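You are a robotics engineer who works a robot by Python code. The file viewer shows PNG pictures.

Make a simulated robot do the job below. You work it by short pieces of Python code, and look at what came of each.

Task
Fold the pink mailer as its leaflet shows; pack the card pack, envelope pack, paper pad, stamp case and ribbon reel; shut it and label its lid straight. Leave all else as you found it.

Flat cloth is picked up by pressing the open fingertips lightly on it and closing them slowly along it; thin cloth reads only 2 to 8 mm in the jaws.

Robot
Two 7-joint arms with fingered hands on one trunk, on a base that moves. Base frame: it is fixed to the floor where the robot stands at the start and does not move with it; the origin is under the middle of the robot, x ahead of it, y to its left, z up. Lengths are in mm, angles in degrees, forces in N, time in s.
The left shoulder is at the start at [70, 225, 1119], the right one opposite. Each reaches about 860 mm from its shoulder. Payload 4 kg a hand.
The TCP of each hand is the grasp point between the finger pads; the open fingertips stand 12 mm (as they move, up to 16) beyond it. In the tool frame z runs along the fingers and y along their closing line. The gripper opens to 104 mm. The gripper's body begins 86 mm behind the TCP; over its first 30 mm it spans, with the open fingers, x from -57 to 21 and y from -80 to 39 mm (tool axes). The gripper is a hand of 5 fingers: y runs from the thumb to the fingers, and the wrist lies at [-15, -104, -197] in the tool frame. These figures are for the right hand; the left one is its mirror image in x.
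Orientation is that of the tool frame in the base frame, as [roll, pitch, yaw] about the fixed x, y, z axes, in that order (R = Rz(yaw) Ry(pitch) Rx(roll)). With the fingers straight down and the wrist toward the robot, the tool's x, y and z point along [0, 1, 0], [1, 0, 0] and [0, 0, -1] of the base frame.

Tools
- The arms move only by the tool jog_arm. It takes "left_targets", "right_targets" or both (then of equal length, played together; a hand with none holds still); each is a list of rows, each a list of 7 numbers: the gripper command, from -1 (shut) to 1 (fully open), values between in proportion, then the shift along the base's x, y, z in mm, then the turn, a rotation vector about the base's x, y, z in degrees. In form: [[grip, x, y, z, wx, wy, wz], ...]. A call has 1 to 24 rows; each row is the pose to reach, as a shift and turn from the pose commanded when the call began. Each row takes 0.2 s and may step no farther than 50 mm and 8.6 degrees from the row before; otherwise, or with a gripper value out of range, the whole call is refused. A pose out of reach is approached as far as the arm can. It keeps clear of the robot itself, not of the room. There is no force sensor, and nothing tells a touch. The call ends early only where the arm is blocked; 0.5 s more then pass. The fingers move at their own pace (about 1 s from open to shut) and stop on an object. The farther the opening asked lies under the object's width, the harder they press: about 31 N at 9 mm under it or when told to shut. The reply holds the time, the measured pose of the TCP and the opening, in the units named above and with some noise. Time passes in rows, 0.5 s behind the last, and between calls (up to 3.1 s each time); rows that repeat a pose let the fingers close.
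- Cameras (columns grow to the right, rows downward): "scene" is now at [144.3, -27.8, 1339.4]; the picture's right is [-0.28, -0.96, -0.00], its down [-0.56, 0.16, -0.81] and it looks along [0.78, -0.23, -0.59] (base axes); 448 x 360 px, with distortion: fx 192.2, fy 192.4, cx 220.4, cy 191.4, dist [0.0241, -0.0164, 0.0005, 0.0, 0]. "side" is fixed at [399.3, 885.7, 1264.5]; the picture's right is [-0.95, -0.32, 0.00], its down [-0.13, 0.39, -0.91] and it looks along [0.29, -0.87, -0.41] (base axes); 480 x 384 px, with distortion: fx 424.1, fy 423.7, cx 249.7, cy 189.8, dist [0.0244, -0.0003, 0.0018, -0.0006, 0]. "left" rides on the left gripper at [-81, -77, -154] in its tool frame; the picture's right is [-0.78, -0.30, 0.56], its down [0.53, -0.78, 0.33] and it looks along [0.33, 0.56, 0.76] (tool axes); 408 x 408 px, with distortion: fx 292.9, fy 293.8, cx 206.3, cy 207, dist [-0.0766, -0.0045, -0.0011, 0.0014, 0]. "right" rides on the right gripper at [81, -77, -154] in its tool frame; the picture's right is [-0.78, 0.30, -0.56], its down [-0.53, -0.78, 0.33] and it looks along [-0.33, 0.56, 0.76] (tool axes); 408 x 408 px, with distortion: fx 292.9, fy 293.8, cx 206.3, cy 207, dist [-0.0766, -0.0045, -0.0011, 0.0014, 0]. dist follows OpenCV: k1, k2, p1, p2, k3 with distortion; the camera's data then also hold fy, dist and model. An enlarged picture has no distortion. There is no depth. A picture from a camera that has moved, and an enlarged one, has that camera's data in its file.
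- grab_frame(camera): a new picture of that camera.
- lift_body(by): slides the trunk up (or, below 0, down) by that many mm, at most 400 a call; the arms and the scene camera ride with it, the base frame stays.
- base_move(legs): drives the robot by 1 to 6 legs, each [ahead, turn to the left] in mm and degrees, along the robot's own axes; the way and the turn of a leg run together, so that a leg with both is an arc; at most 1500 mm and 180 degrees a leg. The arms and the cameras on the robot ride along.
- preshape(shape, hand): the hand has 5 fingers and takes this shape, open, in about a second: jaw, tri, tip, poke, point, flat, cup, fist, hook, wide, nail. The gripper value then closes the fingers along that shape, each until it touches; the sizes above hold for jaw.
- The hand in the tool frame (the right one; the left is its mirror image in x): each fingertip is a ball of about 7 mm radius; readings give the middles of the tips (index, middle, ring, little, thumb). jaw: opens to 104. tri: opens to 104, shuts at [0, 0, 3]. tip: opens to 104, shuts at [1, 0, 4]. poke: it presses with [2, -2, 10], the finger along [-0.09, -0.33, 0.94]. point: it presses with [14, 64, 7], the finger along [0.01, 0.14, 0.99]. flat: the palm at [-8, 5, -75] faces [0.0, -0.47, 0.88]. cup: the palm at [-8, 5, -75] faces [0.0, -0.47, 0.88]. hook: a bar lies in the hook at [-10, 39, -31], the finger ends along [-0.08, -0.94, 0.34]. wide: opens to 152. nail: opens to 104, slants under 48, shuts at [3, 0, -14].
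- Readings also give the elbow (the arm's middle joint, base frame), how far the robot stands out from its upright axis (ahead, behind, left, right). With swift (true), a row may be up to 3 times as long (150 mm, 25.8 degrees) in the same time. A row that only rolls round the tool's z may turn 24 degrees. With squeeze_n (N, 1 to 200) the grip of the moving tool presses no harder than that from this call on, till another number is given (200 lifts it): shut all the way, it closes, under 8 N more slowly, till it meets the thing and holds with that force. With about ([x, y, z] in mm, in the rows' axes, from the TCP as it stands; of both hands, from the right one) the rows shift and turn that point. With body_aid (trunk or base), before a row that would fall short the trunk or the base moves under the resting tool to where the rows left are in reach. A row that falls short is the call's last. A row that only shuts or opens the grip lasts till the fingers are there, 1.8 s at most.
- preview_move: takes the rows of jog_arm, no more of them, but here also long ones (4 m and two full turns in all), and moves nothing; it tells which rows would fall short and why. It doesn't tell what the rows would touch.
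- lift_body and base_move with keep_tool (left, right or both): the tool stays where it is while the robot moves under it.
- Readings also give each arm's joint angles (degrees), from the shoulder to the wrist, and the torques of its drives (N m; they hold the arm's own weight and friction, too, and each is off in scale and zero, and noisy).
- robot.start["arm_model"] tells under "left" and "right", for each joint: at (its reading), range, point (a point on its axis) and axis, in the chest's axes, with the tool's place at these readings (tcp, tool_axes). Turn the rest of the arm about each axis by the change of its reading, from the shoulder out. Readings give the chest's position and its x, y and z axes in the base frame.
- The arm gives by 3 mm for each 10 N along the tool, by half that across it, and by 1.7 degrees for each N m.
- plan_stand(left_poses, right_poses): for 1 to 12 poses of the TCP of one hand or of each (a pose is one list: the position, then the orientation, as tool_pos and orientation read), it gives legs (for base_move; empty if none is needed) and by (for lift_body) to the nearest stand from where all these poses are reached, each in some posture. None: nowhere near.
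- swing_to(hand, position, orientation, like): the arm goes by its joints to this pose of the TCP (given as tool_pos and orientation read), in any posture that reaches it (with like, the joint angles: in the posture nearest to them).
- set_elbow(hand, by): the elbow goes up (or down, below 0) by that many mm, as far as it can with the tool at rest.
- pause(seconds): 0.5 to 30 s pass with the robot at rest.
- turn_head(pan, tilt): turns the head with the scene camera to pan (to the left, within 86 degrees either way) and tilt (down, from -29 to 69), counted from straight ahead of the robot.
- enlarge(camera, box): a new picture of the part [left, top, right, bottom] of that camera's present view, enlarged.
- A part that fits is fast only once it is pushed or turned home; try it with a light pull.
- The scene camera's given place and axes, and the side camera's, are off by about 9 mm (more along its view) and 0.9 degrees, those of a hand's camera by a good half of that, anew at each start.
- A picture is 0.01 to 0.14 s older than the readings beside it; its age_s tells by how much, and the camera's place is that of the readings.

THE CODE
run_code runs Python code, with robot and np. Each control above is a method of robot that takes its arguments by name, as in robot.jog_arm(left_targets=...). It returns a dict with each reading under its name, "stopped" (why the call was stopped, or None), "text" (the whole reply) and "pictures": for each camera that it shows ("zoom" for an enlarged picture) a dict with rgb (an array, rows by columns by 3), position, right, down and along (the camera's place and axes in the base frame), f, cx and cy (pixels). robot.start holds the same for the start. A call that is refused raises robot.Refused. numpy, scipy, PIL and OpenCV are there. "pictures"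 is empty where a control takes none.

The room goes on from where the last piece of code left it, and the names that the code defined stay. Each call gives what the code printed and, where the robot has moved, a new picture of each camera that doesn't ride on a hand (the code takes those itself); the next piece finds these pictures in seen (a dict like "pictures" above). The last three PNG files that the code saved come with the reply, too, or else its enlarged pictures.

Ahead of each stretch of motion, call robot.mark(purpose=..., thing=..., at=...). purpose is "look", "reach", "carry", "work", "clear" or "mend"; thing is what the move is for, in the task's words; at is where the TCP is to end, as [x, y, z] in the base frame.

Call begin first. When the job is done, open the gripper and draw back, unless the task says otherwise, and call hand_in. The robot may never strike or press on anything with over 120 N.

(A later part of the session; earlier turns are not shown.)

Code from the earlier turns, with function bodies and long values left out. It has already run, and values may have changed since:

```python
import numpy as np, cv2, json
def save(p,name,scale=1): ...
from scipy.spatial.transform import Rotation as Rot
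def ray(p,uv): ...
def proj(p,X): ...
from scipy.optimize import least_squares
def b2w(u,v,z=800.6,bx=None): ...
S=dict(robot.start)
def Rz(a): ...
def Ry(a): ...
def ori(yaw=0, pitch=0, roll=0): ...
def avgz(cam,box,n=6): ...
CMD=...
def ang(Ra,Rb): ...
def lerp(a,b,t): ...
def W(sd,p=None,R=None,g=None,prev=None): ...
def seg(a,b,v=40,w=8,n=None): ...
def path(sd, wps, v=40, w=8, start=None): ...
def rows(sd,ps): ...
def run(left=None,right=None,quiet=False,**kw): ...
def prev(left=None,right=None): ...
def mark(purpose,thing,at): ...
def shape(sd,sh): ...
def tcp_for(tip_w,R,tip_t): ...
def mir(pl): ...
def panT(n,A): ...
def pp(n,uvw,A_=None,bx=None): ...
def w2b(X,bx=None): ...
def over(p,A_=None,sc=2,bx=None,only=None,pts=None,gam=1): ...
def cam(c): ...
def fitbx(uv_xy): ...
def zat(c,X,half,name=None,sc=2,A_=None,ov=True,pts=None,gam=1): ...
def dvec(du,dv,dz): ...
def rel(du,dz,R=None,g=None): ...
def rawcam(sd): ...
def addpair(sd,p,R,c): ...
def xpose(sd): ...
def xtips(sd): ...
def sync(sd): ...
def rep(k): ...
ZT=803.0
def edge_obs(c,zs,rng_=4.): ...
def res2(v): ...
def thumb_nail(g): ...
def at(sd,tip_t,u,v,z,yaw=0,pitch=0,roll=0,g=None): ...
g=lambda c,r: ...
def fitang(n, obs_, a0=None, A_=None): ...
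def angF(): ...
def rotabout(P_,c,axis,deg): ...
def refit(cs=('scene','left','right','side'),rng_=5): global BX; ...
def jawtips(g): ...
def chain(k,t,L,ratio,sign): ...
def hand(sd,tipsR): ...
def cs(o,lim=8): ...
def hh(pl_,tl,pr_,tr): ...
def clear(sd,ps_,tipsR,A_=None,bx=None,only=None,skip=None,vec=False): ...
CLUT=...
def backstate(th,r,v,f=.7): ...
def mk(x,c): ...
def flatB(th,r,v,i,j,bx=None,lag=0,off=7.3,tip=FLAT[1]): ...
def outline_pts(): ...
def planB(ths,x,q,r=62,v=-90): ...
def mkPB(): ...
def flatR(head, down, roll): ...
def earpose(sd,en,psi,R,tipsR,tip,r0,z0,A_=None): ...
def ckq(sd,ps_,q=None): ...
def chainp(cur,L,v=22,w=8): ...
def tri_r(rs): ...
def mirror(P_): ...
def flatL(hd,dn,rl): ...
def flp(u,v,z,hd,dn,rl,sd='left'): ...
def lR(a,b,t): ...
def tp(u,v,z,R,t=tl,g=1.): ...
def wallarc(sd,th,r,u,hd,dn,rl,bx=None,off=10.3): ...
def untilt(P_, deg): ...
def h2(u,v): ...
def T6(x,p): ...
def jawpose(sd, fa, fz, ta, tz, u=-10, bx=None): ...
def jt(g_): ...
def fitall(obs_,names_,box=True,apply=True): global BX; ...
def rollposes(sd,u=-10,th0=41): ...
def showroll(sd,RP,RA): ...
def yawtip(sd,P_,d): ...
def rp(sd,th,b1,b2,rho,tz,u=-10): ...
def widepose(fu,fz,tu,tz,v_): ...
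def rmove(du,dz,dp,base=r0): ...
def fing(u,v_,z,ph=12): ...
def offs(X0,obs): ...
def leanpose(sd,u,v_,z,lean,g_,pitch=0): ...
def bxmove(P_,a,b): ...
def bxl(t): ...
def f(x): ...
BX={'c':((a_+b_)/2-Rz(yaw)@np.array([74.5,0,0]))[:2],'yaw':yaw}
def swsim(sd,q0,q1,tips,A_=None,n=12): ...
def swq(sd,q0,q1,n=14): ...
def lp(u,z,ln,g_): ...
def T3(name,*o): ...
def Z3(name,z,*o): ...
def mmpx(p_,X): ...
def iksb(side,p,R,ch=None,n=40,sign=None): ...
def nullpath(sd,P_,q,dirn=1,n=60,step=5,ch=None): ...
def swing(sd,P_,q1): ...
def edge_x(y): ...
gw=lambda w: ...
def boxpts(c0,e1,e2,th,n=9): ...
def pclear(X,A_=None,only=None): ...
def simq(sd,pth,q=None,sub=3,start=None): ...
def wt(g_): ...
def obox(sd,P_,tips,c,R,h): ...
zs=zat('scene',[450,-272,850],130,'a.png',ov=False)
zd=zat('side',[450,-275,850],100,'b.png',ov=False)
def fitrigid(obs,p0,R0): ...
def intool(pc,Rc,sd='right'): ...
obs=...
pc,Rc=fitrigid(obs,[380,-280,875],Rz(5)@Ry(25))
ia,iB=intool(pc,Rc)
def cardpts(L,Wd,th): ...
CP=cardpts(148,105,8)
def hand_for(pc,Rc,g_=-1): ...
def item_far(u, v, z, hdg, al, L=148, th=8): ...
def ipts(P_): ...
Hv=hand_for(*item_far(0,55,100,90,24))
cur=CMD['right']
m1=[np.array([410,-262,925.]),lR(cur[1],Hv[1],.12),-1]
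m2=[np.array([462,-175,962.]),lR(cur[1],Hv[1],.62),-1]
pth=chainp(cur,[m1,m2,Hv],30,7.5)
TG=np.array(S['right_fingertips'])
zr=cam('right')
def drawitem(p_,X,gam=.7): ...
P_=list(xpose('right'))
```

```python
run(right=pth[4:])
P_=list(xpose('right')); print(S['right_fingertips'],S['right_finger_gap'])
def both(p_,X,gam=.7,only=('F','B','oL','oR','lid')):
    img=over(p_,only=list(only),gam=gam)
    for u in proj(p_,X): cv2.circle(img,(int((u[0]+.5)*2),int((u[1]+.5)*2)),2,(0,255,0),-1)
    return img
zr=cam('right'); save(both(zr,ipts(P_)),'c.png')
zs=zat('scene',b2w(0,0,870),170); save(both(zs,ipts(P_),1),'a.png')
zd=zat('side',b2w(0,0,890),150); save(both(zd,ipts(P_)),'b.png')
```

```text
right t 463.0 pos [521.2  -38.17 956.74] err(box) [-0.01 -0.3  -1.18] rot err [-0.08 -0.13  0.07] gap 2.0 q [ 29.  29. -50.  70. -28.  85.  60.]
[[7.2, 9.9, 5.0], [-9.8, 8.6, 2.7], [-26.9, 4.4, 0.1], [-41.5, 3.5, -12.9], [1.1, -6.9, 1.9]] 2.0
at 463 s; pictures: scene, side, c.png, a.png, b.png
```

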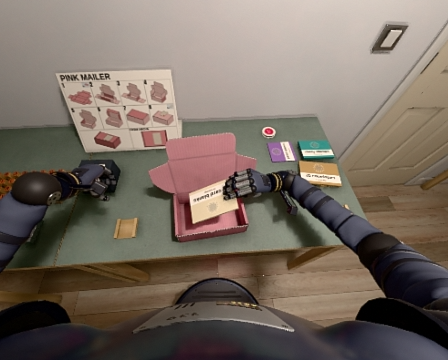

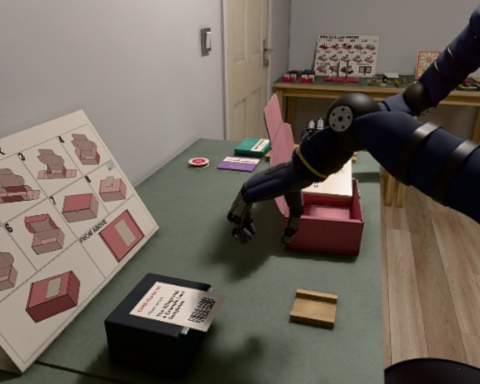

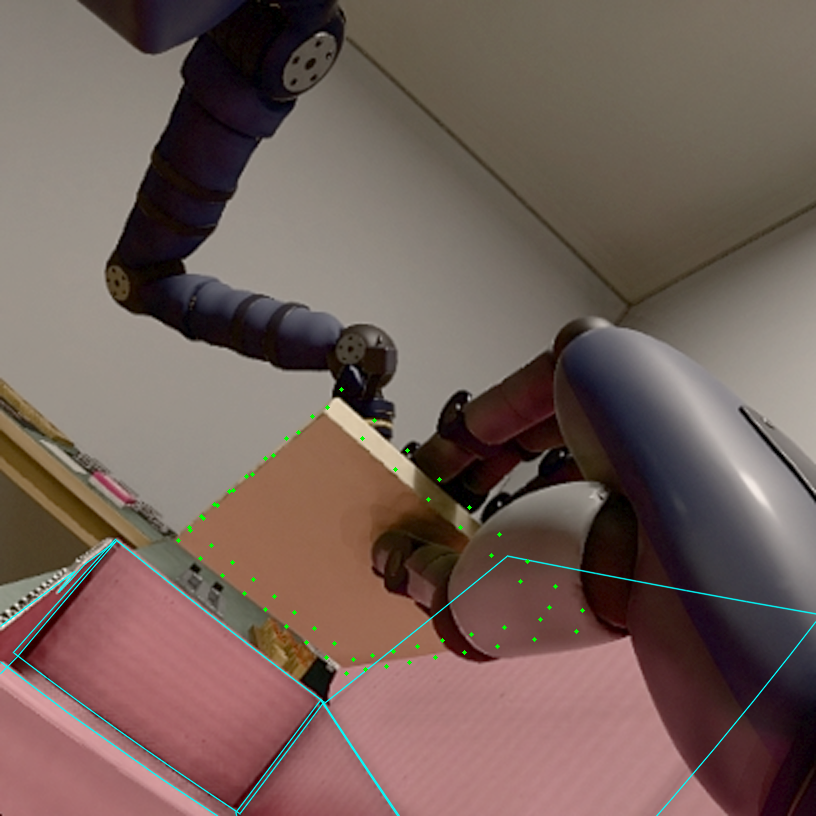

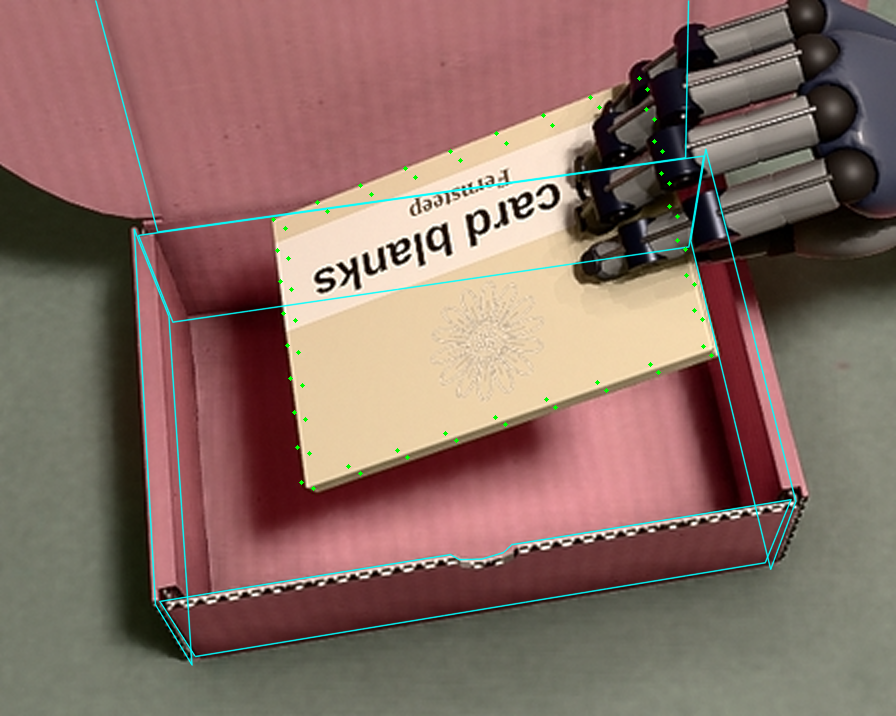

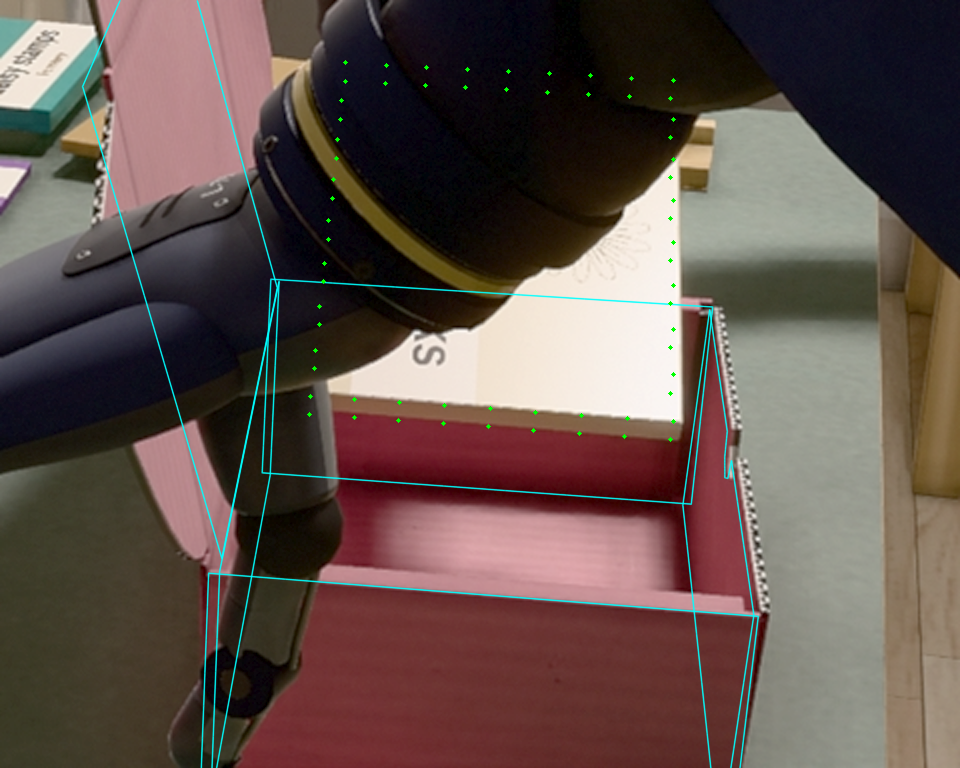

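```python
BX['c']=BX['c']+dvec(0,-2,0)[:2]
def thumbpose(hdg,u,v,z,pit,op,roll=0):
    g_=gw(op); return at('right',wt(g_)[4]+[0,-1,0],u,v,ZT+z,hdg,pit,roll,g_)
def restangle(P_,far,hdg,L,Wd,th,tips=None):
    C,r,nm=hand('right',wt(P_[2]) if tips is None else tips); X=C@P_[1].T+P_[0]; tm=np.array(['thumb' in n for n in nm])
    def dist(al,m):
        pc,Rc=item_far(*far,hdg,al,L,th); Y=(X[m]-pc)@Rc-[L/2,0,-th/2]; q=np.abs(Y)-[L/2,Wd/2,th/2]
        d=np.linalg.norm(np.maximum(q,0),axis=1)+np.minimum(q.max(1),0)-r[m]; return d.min(),np.array(nm)[m][d.argmin()]
    tt=np.array([n=='thumbtip' for n in nm])
    a0=[a for a in np.arange(0,70,.5) if dist(a,tt)[0]<0]
    al=0 if not a0 else a0[-1]
    while dist(al,tm)[0]<-.5 and al<70: al+=.5
    return al,dist(al,~tm)
far=(2,80,0)
TD=hand_for(*item_far(*far[:2],1.0,90,39))
print('thumb at touchdown',np.round(w2b(TD[0]+TD[1]@TG[4])),'pitch',np.degrees(np.arcsin(TD[1][2,1])),cs(clear('right',TD,TG),25))
t0=w2b(TD[0]+TD[1]@TG[4])
LAY=[thumbpose(90,t0[0],t0[1]-3,t0[2]-5,50,26,-4),thumbpose(90,t0[0],-38,54,39,38),thumbpose(90,t0[0],-55,36,28,52),thumbpose(90,t0[0],-70,23,22,64),thumbpose(90,t0[0],-82,16,18,70)]
print('roll of TD',np.round(Rot.from_matrix(LAY[0][1].T@TD[1]).as_rotvec(degrees=True),1))
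for P_ in LAY: print(np.round(w2b(P_[0])),cs(clear('right',P_,wt(P_[2])),14),restangle(P_,far,90,148,105,8))
```

```text
thumb at touchdown [ -3. -19.  78.] pitch 54.33454259778276 fR:21(flange) oR:22(thumbbase) sR:19(thumbbase) iR:19(thumbbase)
roll of TD [-6.3  3.  -8.9]
[ -5. -12.  93.]  (np.float64(39.0), (np.float64(19.01245224008206), np.str_('indextip')))
[ -3. -20.  77.]  (np.float64(30.5), (np.float64(21.67603397977339), np.str_('middletip')))
[ -3. -27.  58.]  (np.float64(22.5), (np.float64(17.813754141067495), np.str_('middletip')))
[ -3. -34.  44.] sR:10(thumbbase) iR:8(thumbbase) (np.float64(13.0), (np.float64(17.915713335035846), np.str_('middletip')))
[ -3. -42.  35.] table:12(thumbtip) base:9(thumbtip) eFR:11(thumbbase) eBR:13(thumbbase) oR:8(thumbbase) sR:3(thumbbase) iR:2(thumbbase) (0, (np.float64(25.68427080629017), np.str_('middletip')))
at 463 s; pictures: none, as the robot has not moved
```

```python
LAY=[thumbpose(90,t0[0],t0[1]-3,t0[2]-5,49,26,-4),thumbpose(90,t0[0],-38,54,37,38),thumbpose(90,t0[0],-54,36,25,52),thumbpose(90,t0[0],-69,23,17,64),thumbpose(90,t0[0],-82,15,12,72)]
for P_ in LAY: print(np.round(w2b(P_[0])),cs(clear('right',P_,wt(P_[2])),14),restangle(P_,far,90,148,105,8))
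A1=hand_for(*item_far(2,74,40,90,35)); A2=hand_for(*item_far(2,80,8,90,39))
pa=chainp(CMD['right'],[A1,A2],22,6)+[TD,TD]
pb=[[TD[0],TD[1],gw(14)]]+chainp([TD[0],TD[1],gw(14)],LAY,12,6.5)
for P_ in pa: print(cs(pclear(ipts(P_)),15),end=' / ')
print(len(pa),len(pb),[a for a,_ in simq('right',pa+pb)].count(False))
if prev(right=pa+pb):
    mark('carry','card pack',LAY[-1][0])
    run(right=pa+pb)
    zr=cam('right'); save(over(zr,only=[],gam=.7),'c.png')
    zs=zat('scene',b2w(0,0,840),170,'a.png',ov=False)
```

```text
[ -5. -12.  93.]  (np.float64(39.0), (np.float64(18.975894649885518), np.str_('indextip')))
[ -3. -19.  76.]  (np.float64(31.0), (np.float64(20.00146894222998), np.str_('middletip')))
[ -3. -25.  57.]  (np.float64(24.0), (np.float64(13.421089214639188), np.str_('middletip')))
[ -3. -32.  41.]  (np.float64(14.0), (np.float64(10.775148109173823), np.str_('middletip')))
[ -3. -39.  30.] table:11(thumbtip) base:8(thumbtip) sR:10(thumbbase) iR:9(thumbbase) (0, (np.float64(16.340902083028663), np.str_('middletip')))
 /  /  /  / base:8(item) / base:1(item) / base:1(item) / 7 11 0
every row is in reach
right t 468.3 pos [518.59 -19.16 833.58] err(box) [-0.51  0.47  0.63] rot err [ 0.14  0.06 -0.03] gap 71.5 q [ 50.  36. -84.  92. -78.  42. 114.]
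at 468 s; pictures: scene, side, c.png, a.png
```

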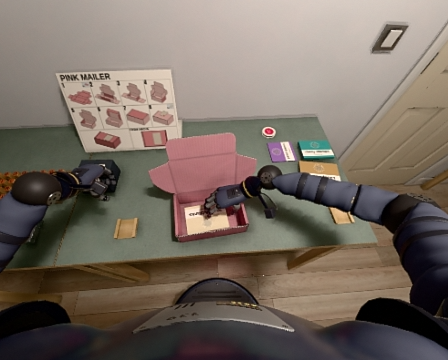

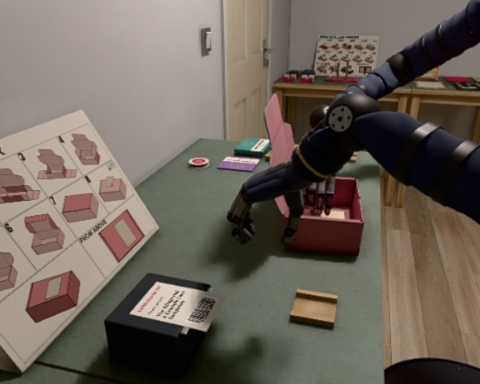

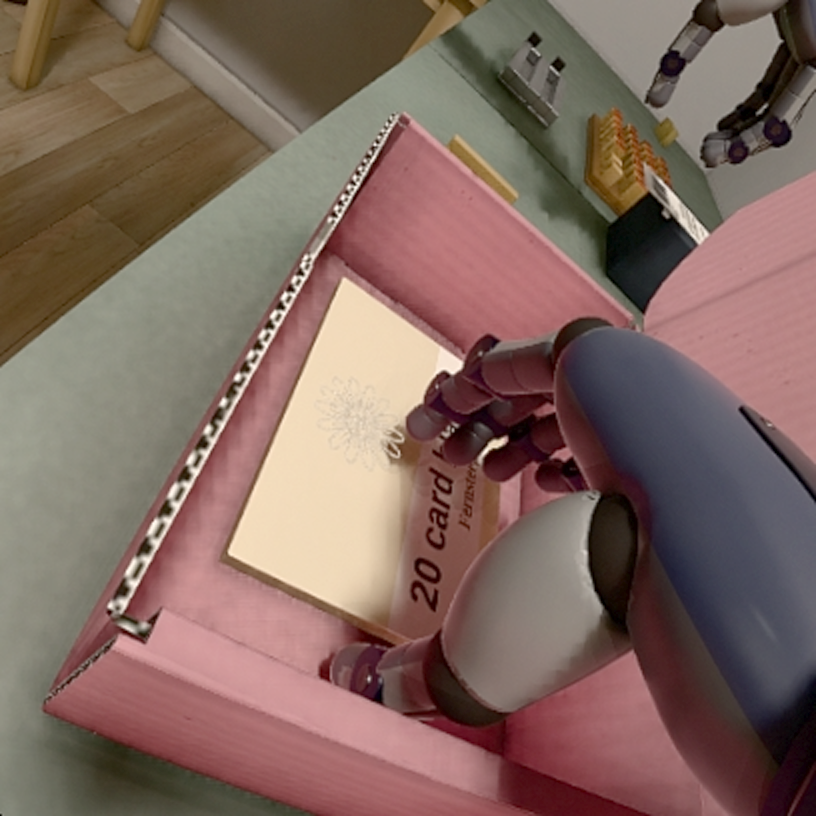

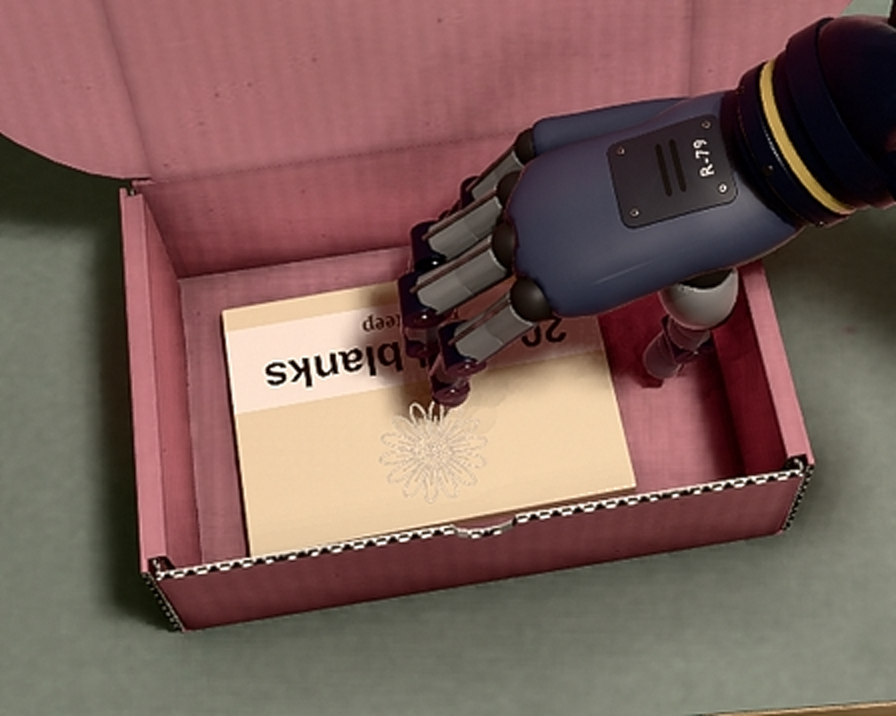

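```python
pT,RT=xpose('right')
def intoolx(px,x):
    o,v_=ray(zr,h2(*px)); o=(o-pT)@RT; v_=v_@RT; return o+v_*(x-o[0])/v_[0]
for nm,px,tip in (('150',(352,745),(-83.7,-14)),('123',(355,750),(-68.6,-4)),('115',(352,730),(-64,-.6)),('105',(352,700),(-60.2,.8)),('82',(365,685),(-47.3,3.1)),('44',(376,640),(-29,4)),('shut',(397,565),(-9,2))):
    X=intoolx(px,9.); print(nm,np.round(X,1),'slant',round(np.degrees(np.arctan2(X[1]-tip[0],tip[1]-X[2]))),'len',round(np.hypot(X[1]-tip[0],tip[1]-X[2])))
zs=zat('scene',[690,-430,812],130,'a.png',ov=False,gam=.7)
zd=zat('side',[690,-430,812],110,'b.png',ov=False,gam=.7)
```

```text
150 [  9.  -66.4 -21.5] slant 67 len 19
123 [  9.  -67.3 -23.5] slant 4 len 20
115 [  9.  -63.2 -19.2] slant 2 len 19
105 [  9.  -56.4 -14.3] slant 14 len 16
82 [  9.  -52.6 -18.4] slant -14 len 22
44 [  9.  -41.1 -16.5] slant -30 len 24
shut [  9.  -19.5 -14.6] slant -32 len 20
at 468 s; pictures: a.png, b.png
```

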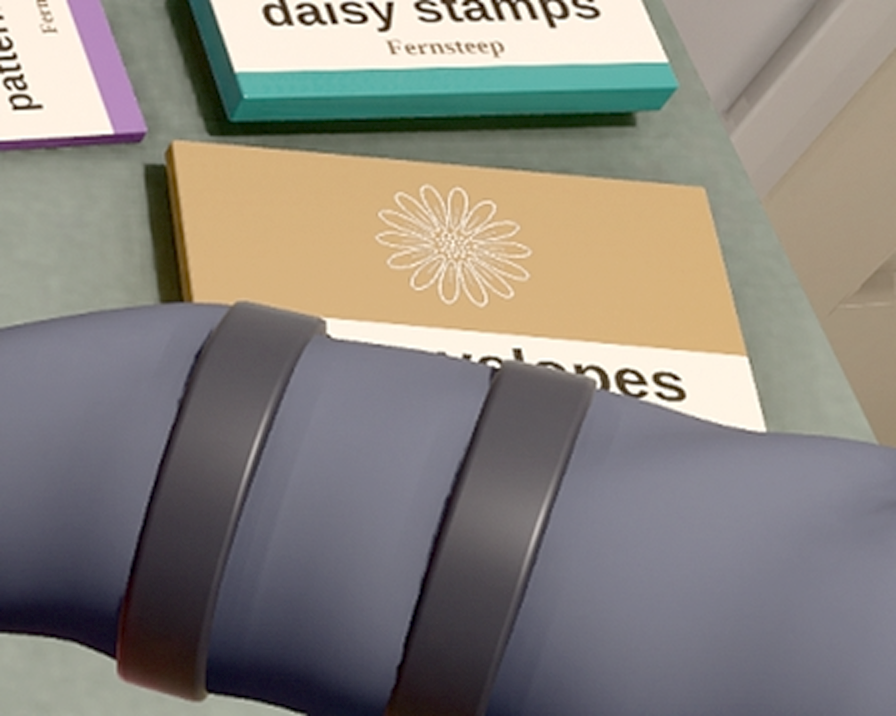

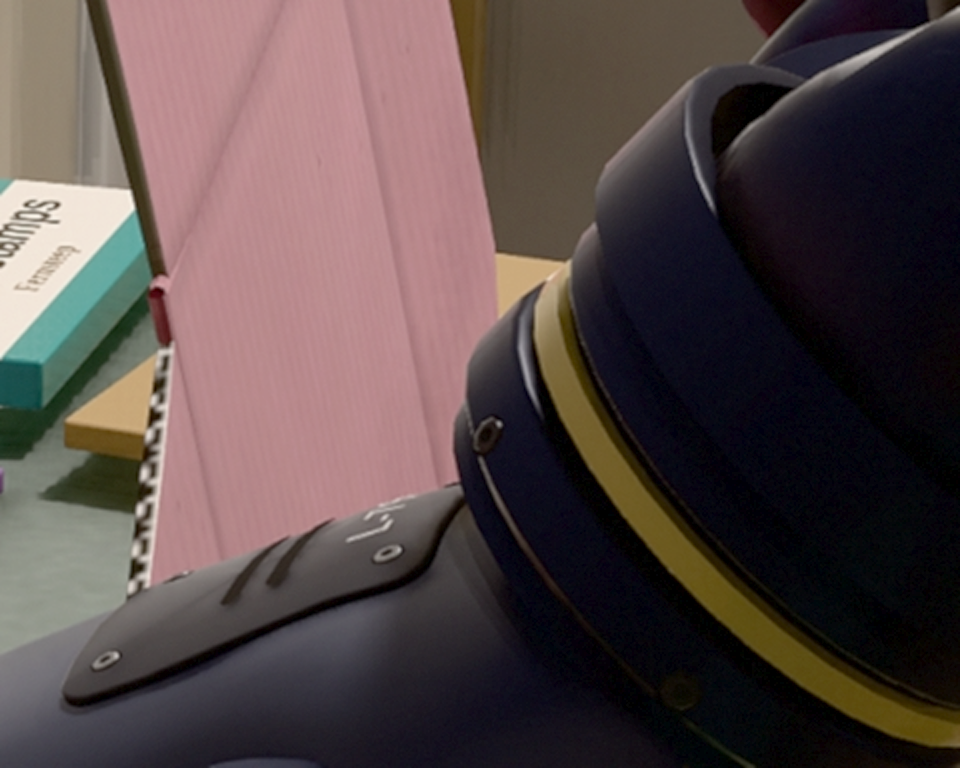

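```python
FLe=Z3('FL',818.3,(zs,(174,141))); FRe=Z3('FR',818.3,(zs,(705,187))); print(np.linalg.norm(FLe-FRe),np.degrees(np.arctan2(*(FLe-FRe)[1::-1]))-90)
CLUT[0]=(488,558,-502,-428,813)
hd=-8.2; ex=Rz(hd)@[1,0,0]; ey=Rz(hd)@[0,1,0]
cE=np.array([703.5,-432.5,818.3])
cur=CMD['right']
up=[cur[0]+[0,0,88],cur[1],gw(80)]
Hv=[cE+ey*6+[0,0,42],ori(hd,2,3),gw(126)]
for mid,mh in (([560,-250,920],55),([580,-300,910],45),([600,-330,900],50),([560,-250,920],35)):
    m1=[np.array([530,-110,925.]),ori(85,8,0),gw(90)]; m2=[np.array(mid,float),ori(mh,3,0),gw(110)]
    pth=chainp(cur,[up,m1,m2,Hv],42,8)
    oo=simq('right',pth); i=np.argmin([abs(q[5]) for _,q in oo])
    print(mid,all(a for a,_ in oo),len(pth),'min',np.round(oo[i][1]),'end',np.round(oo[-1][1]),'maxstep',np.round(max(np.abs(oo[k+1][1]-oo[k][1]).max() for k in range(len(oo)-1))))
```

```text
FL [array([ 770.8, -362.6])]
FR [array([ 752.4, -519.1])]
157.59428074635295 -6.697865956802303
[560, -250, 920] True 18 min [ 56.  72. -83. 109. -98.  31. 165.] end [  20.   20.   13.   80. -158.   66.  172.] maxstep 38.0
[580, -300, 910] True 19 min [  55.   74.  -83.  104. -100.   28.  171.] end [  20.   20.   13.   80. -158.   66.  172.] maxstep 48.0
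[600, -330, 900] True 20 min [ 56.  70. -83.  93. -94.  26. 170.] end [  20.   20.   13.   80. -158.   66.  172.] maxstep 53.0
[560, -250, 920] True 19 min [  55.   67.  -82.  117. -108.   33.  172.] end [  20.   20.   13.   80. -158.   66.  172.] maxstep 41.0
at 468 s; pictures: none, as the robot has not moved
```

```python
hd=-7.4; ex=Rz(hd)@[1,0,0]; ey=Rz(hd)@[0,1,0]
cE=np.array([704.5,-433.2,818.3])
for pit,rl in ((2,3),(3,8),(3,-5)):
    o=iksb('right',cE+ey*6+[0,0,-7],ori(hd,pit,rl),None,80,1); o=[a for a in o if a[1][6]>0]
    print(pit,rl,[('%.0f'%a[0],np.round(a[1]).astype(int).tolist(),np.round(a[2]).astype(int).tolist()) for a in o[:2]])
Hv=[cE+ey*6+[0,0,42],ori(hd,2,3),gw(126)]
m1=[np.array([530,-110,925.]),ori(85,8,0),gw(90)]; m2=[np.array([570,-270,915.]),ori(48,3,0),gw(110)]
pth=chainp(cur,[up,m1,m2,Hv],42,8)
prev(right=pth+[[cE+ey*6+[0,0,-7],Hv[1],Hv[2]]])
```

```text
2 3 [('5', [19, 18, 14, 72, -157, 58, 167], [299, -334, 992]), ('2', [19, 20, 11, 72, -155, 57, 170], [295, -345, 995])]
3 8 [('6', [23, 11, 28, 71, -158, 61, 155], [317, -299, 989]), ('3', [18, 22, 11, 71, -148, 56, 169], [292, -356, 998])]
3 -5 []
every row is in reach
at 468 s; pictures: scene, side
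```

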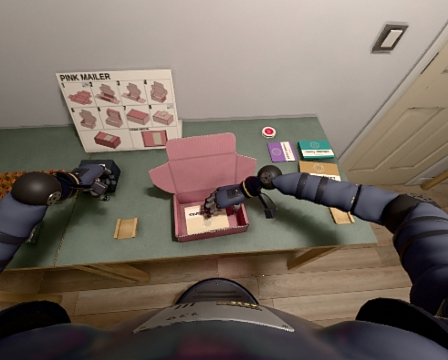

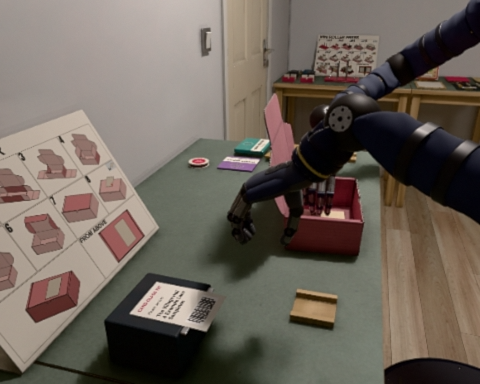

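```python
Hv=[cE+ey*6+[0,0,40],ori(hd,2,7),gw(123)]
pth=chainp(cur,[up,m1,m2,Hv],42,8)
for P_ in pth[:8]: print(cs(clear('right',P_,wt(P_[2])),15),end=' / ')
mark('clear','card pack',up[0])
run(right=pth[:3],quiet=True) if False else None
mark('reach','envelope pack',Hv[0])
run(right=pth)
print(S['right_fingertips'],S['right_finger_gap'])
zr=cam('right'); save(over(zr,only=[],gam=.7),'c.png')
zs=zat('scene',[690,-430,812],130,'a.png',ov=False,gam=.7)
zs2=zat('scene',b2w(0,0,840),170,'b.png',ov=False)
```

```text
/  /  /  /  /  /  / fR:14(littletip) / right t 473.1 pos [ 703.97 -425.94  856.68] err(box) [-1.08  1.49 -1.62] rot err [-0.08  0.17  0.05] gap 121.2 q [  19.   23.   11.   78. -150.   64.  173.]
[[5.9, 68.4, -3.5], [-10.8, 68.9, -2.1], [-28.8, 69.6, -5.8], [-42.8, 66.4, -24.7], [-0.5, -69.1, -3.1]] 121.2
at 473 s; pictures: scene, side, c.png, a.png, b.png
```

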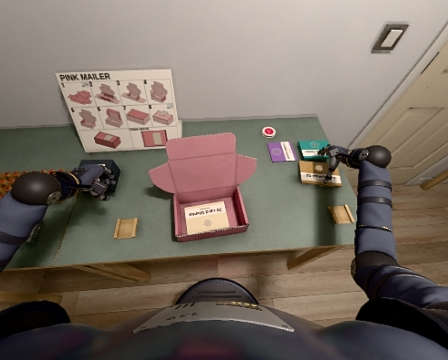

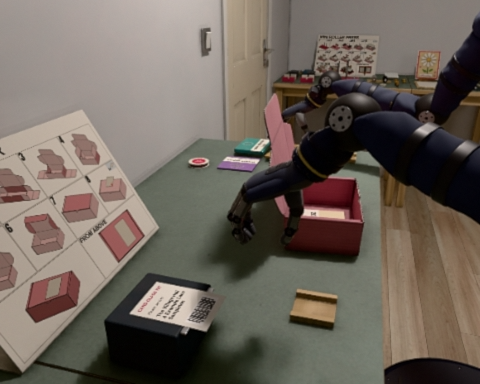

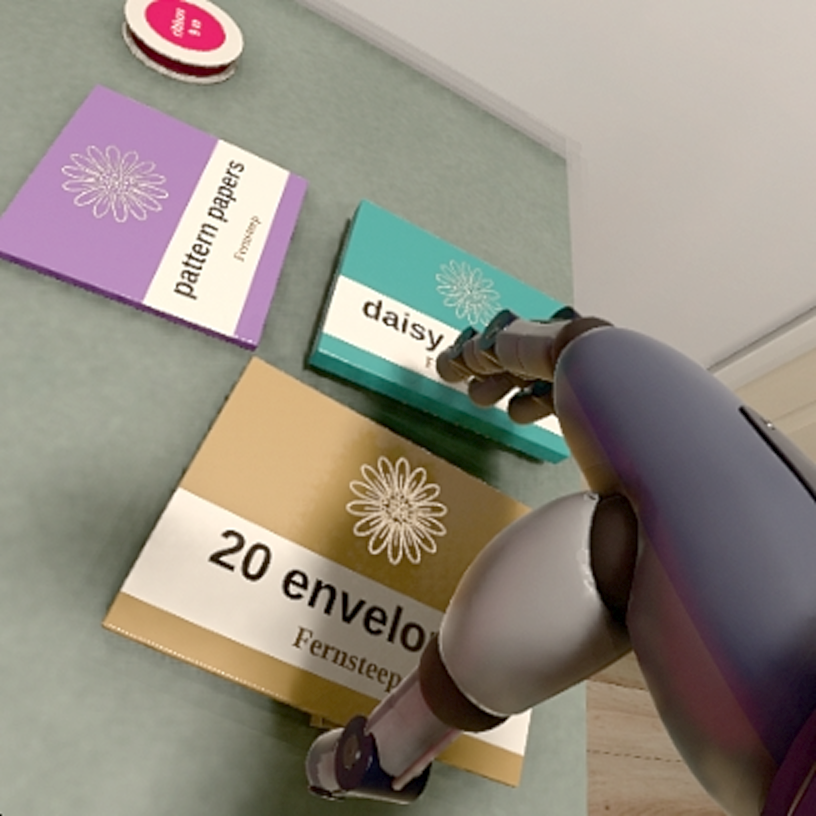

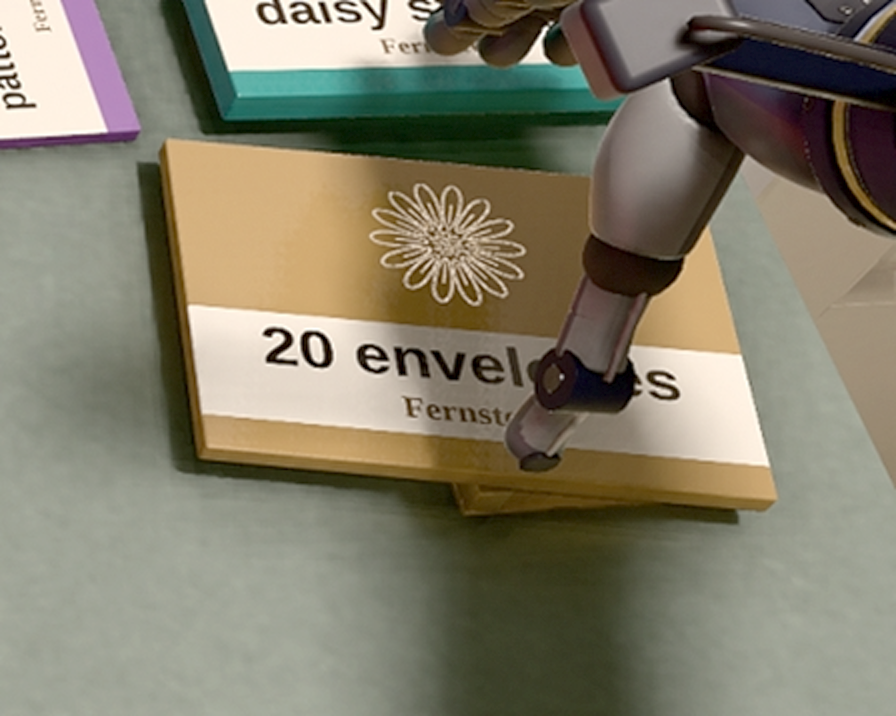

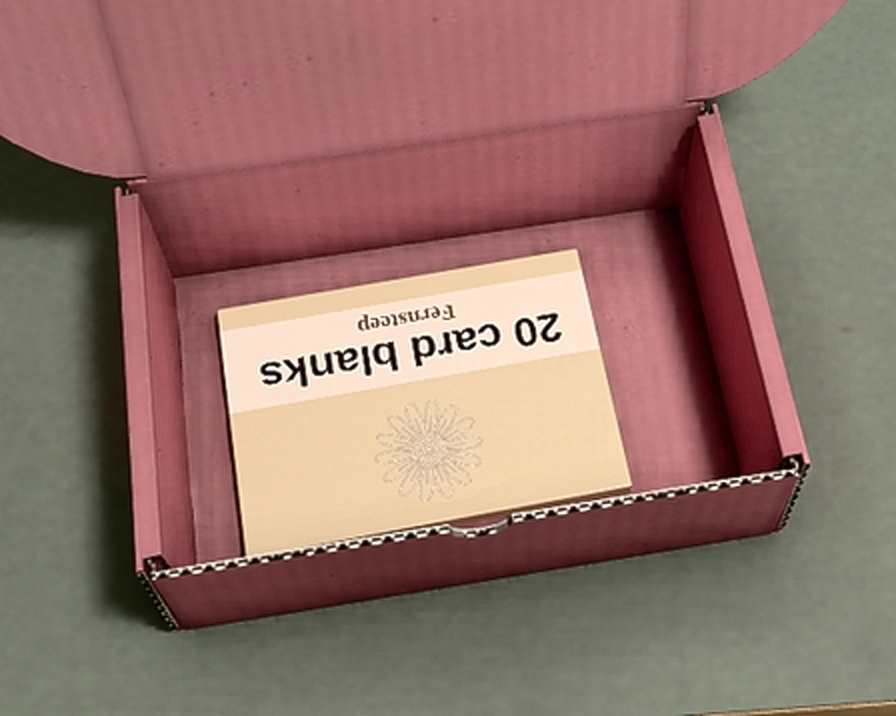

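```python
a=T3('NL',(zr,(106,622)),(zs,(204,447))); b=T3('FL',(zr,(253,356)),(zs,(167,140))); c=T3('NR',(zr,(521,787)),(zs,(777,499)))
NL=Z3('NL',818.3,(zr,(106,622)));FL=Z3('FL',818.3,(zr,(253,356)));NR=Z3('NR',818.3,(zr,(521,787)))
print(np.linalg.norm(FL-NL),np.linalg.norm(NR-NL),np.degrees(np.arctan2(*(FL-NL)[1::-1])),np.degrees(np.arctan2(*(NR-NL)[1::-1]))+90,(FL+NR)/2)
r_=Z3('rest corner',800.5,(zs,(465,515)),(zr,(310,724)))
cE=(FL+NR)/2
print('rest corner rel',(r_-cE)@np.c_[ex,ey])
s1=Z3('stampNL',823.4,(zr,(317,346))); s2=Z3('stampNR',823.4,(zr,(569,455))); print((s1-cE)@np.c_[ex,ey],(s2-cE)@np.c_[ex,ey])
z2=zat('right',xtips('right')[4]+[0,0,-35],35,'c.png',ov=False,gam=.6)
```

```text
NL [ 658.7 -348.6  818.9] [1.3, 1.3]
FL [ 767.2 -361.2  820.3] [1.6, 1.6]
NR [ 638.  -500.1  824. ] [0.6, 0.6]
NL [array([ 657.9, -349.4])]
FL [array([ 766.7, -361.7])]
NR [array([ 638.1, -503.6])]
109.47452053828114 155.4682839544976 -6.428033245663544 -7.292524210032042 [ 702.41 -432.65  818.3 ]
rest corner [array([ 648.1, -427.2]), array([ 645.5, -425. ])]
rest corner rel [-56.02  -0.69]
stampNL [array([ 780.4, -383.9])]
stampNR [array([ 782.8, -516.8])]
[71.06 58.4 ] [ 90.55 -73.11]
at 473 s; pictures: c.png
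```

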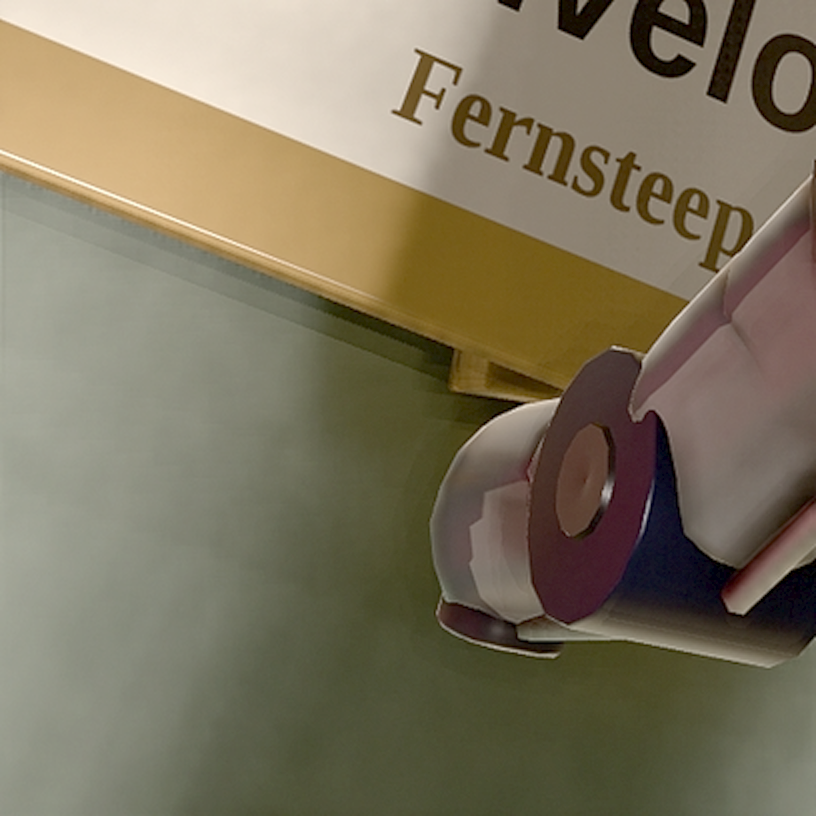

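```python
hd=-7.0; ex=Rz(hd)@[1,0,0]; ey=Rz(hd)@[0,1,0]
cE=np.array([703.2,-432.6,818.3]); Rg=ori(hd,2,7)
g0=np.r_[(cE+ey*11.5-ex*.5)[:2],812.6]
pth=path('right',[(g0+[0,0,22],Rg,gw(122),25),(g0+[0,0,8],Rg,gw(121)),(g0,Rg,gw(121)),(g0,Rg,gw(121)),(g0,Rg,-1)])+[[g0,Rg,-1]]*2
mark('reach','envelope pack',g0)
run(right=pth,squeeze_n=10)
print(S['right_fingertips'],S['right_finger_gap']); print(np.round(xtips('right'),1))
zr=cam('right')
mark('carry','envelope pack',g0+[0,0,10])
if 100<S['right_finger_gap']<118:
    run(right=[[g0+[0,0,4],Rg,-1],[g0+[0,0,10],Rg,-1]]); print(S['right_fingertips'],S['right_finger_gap'])
zr2=cam('right'); save(np.hstack([over(zr,only=[],gam=.7),over(zr2,only=[],gam=.7)]),'c.png')
zs=zat('scene',[690,-430,812],130,'a.png',ov=False,gam=.7)
```

```text
right t 475.6 pos [ 703.8  -419.77  813.67] err(box) [-0.09  1.39  1.07] rot err [-0.13 -0.15 -0.25] gap 110.5 q [  18.   22.   10.   72. -150.   57.  170.]
[[6.4, 62.4, 0.5], [-10.3, 62.1, 3.0], [-27.0, 61.9, -0.5], [-42.7, 56.0, -18.0], [0.5, -61.4, -0.4]] 110.5
[[ 766.5 -421.5  816.3]
 [ 764.2 -437.7  811.8]
 [ 761.7 -454.5  813.2]
 [ 753.  -471.2  828.5]
 [ 643.  -411.3  811.8]]
right t 476.5 pos [ 703.3  -420.57  822.24] err(box) [-0.71  0.67 -0.36] rot err [-0.09  0.06 -0.26] gap 110.9 q [  18.   22.   11.   74. -150.   59.  171.]
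[[6.4, 62.4, 0.5], [-10.3, 62.1, 3.0], [-27.0, 61.9, -0.5], [-42.7, 56.0, -18.0], [-0.3, -61.3, 0.6]] 110.9
at 476 s; pictures: scene, side, c.png, a.png
```

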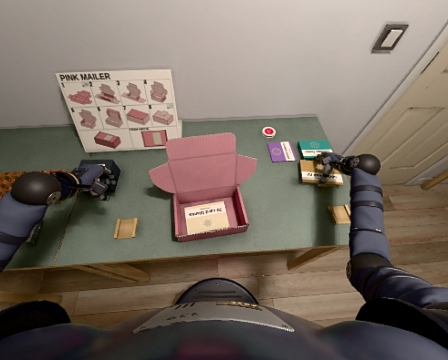

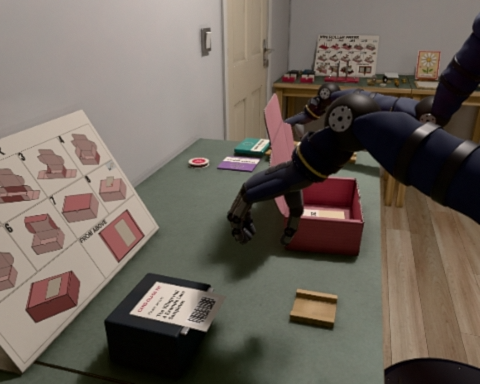

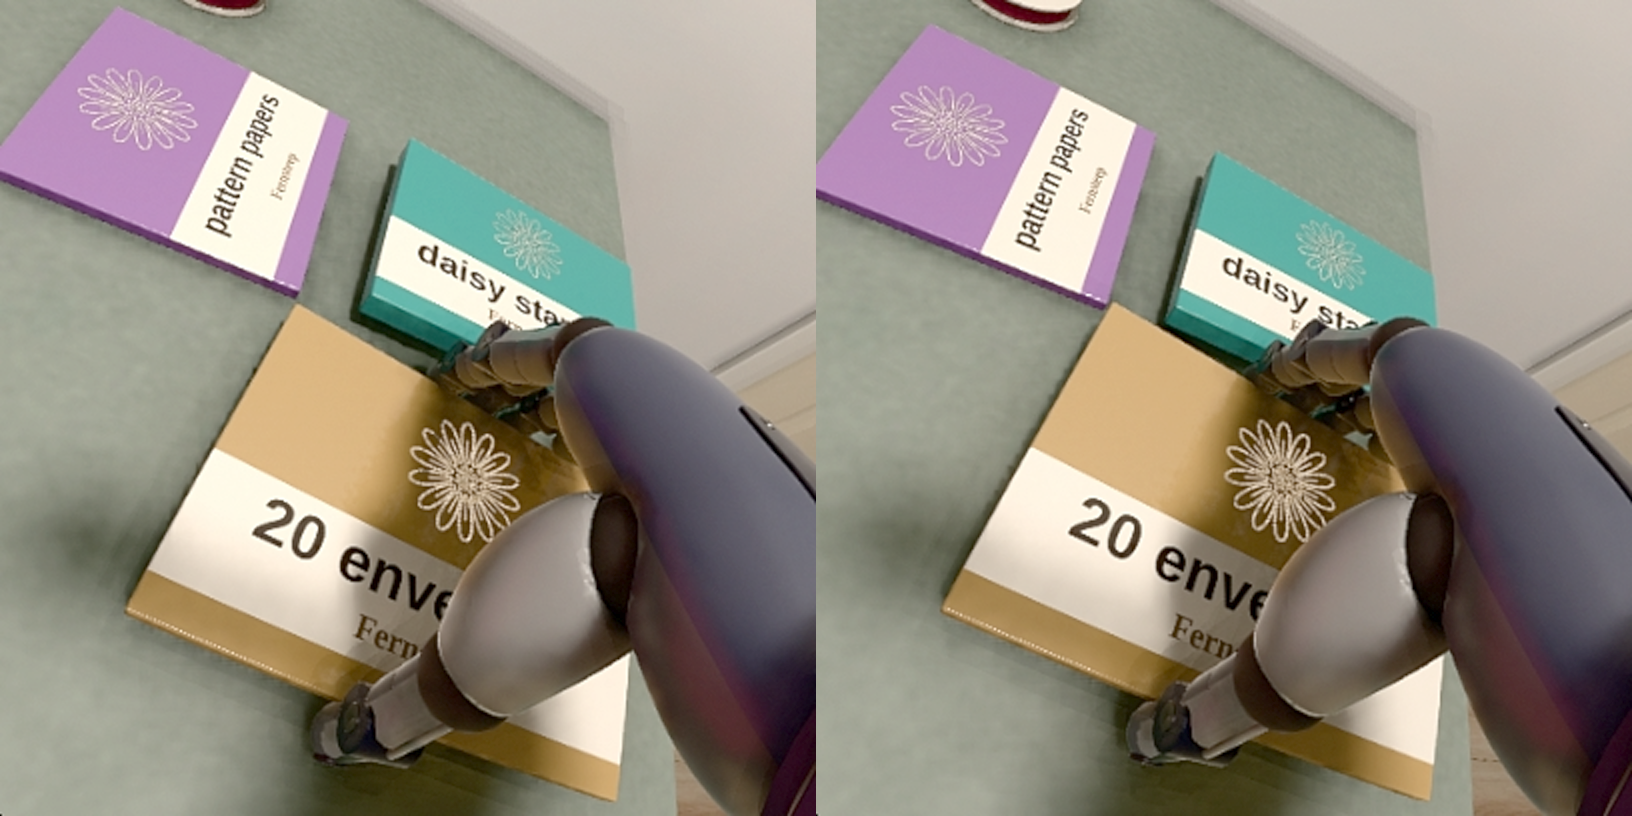

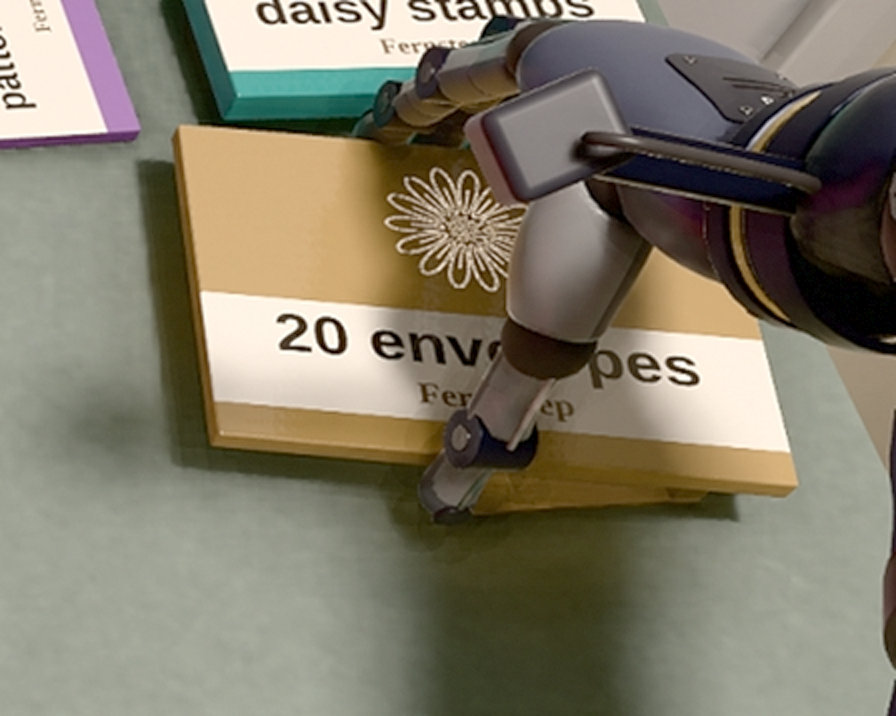

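```python
TG=np.array(S['right_fingertips']); cur=CMD['right']
pT,RT=xpose('right')
# envelope in the tool frame
ia=(np.array([703.2,-432.6,818.3+8.6])-pT)@RT; iB=RT.T@Rz(hd)
CP=cardpts(110,157,5.3)-[55,0,0]
Hv=[b2w(-3,20,ZT+118),Rz(BX['yaw'])@ori(0,14,7),-1]
for W1,h1 in (([655,-375,858],28),([640,-350,870],33),([620,-330,880],40)):
    w1=[np.array(W1,float),ori(h1,2,7),-1]
    p1=chainp(cur,[[cur[0]+[-3,4,18],ori(-5,2,7),-1],w1],30,7); ok,q=simq('right',p1)[-1]
    o=nullpath('right',w1,q,1,70,6); print(W1,ok,np.round(q),np.round(o[-1][0]),np.round(o[-1][1]))
    for q_,el in o[::-5][:4]:
        w2=[np.array([555,-200,925.]),ori((h1+9)/2,5,7),-1]
        pth=chainp(w1,[w2,Hv],30,7); oo=simq('right',pth,q_,start=w1); i=np.argmin([abs(q[5]) for _,q in oo])
        print('   ',np.round(el),all(a for a,_ in oo),'min',np.round(oo[i][1]),'end',np.round(oo[-1][1]),'maxstep',np.round(max(np.abs(oo[k+1][1]-oo[k][1]).max() for k in range(len(oo)-1))))
zr3=cam('right'); save(np.hstack([over(zr2,only=[],gam=.7),drawitem(zr3,ipts([pT,RT]))]),'c.png')
```

```text
[655, -375, 858] True [  16.   29.    7.   80. -124.   74.  141.] [  96.   56. -147.   80.    8.   14.   93.] [ 374. -493. 1283.]
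    [ 374. -493. 1283.] False min [ 102.   61. -147.  103.  -68.    0.  172.] end [  76.   13. -120.  123.   10.  -89.  122.] maxstep 75.0
    [ 361. -502. 1270.] False min [ 102.   61. -147.  103.  -68.    0.  172.] end [  76.   13. -120.  123.   10.  -89.  122.] maxstep 75.0
    [ 346. -509. 1253.] False min [ 102.   61. -147.  103.  -68.    0.  172.] end [  76.   13. -120.  123.   10.  -89.  122.] maxstep 75.0
    [ 330. -516. 1231.] False min [ 102.   61. -147.  103.  -68.    0.  172.] end [  76.   13. -120.  123.   10.  -89.  122.] maxstep 75.0
[640, -350, 870] True [  14.   29.    6.   86. -123.   77.  141.] [  98.   57. -147.   86.   -2.   14.   99.] [ 367. -497. 1291.]
    [ 367. -497. 1291.] False min [ 103.   61. -147.  106.  -69.    1.  172.] end [  76.   13. -119.  123.   10.  -89.  122.] maxstep 73.0
    [ 354. -506. 1277.] False min [ 103.   61. -147.  106.  -69.    1.  172.] end [  76.   13. -119.  123.   10.  -89.  122.] maxstep 73.0
    [ 338. -514. 1257.] False min [ 103.   61. -147.  106.  -69.    1.  172.] end [  76.   13. -119.  123.   10.  -89.  122.] maxstep 73.0
    [ 321. -520. 1232.] False min [ 103.   61. -147.  106.  -69.    1.  172.] end [  76.   13. -119.  123.   10.  -89.  122.] maxstep 73.0
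[620, -330, 880] True [  12.   30.    5.   90. -119.   81.  139.] [ 101.   58. -147.   90.  -11.   16.  102.] [ 360. -502. 1297.]
    [ 360. -502. 1297.] False min [ 104.   61. -147.  109.  -71.    1.  172.] end [  75.   13. -119.  123.   10.  -89.  121.] maxstep 75.0
    [ 346. -511. 1282.] False min [ 104.   61. -147.  109.  -71.    1.  172.] end [  75.   13. -119.  123.   10.  -89.  121.] maxstep 75.0
    [ 329. -519. 1259.] False min [ 104.   61. -147.  109.  -71.    1.  172.] end [  75.   13. -119.  123.   10.  -89.  121.] maxstep 75.0
    [ 311. -525. 1232.] False min [ 104.   61. -147.  109.  -71.    1.  172.] end [  75.   13. -119.  123.   10.  -89.  121.] maxstep 75.0
at 476 s; pictures: c.png
```

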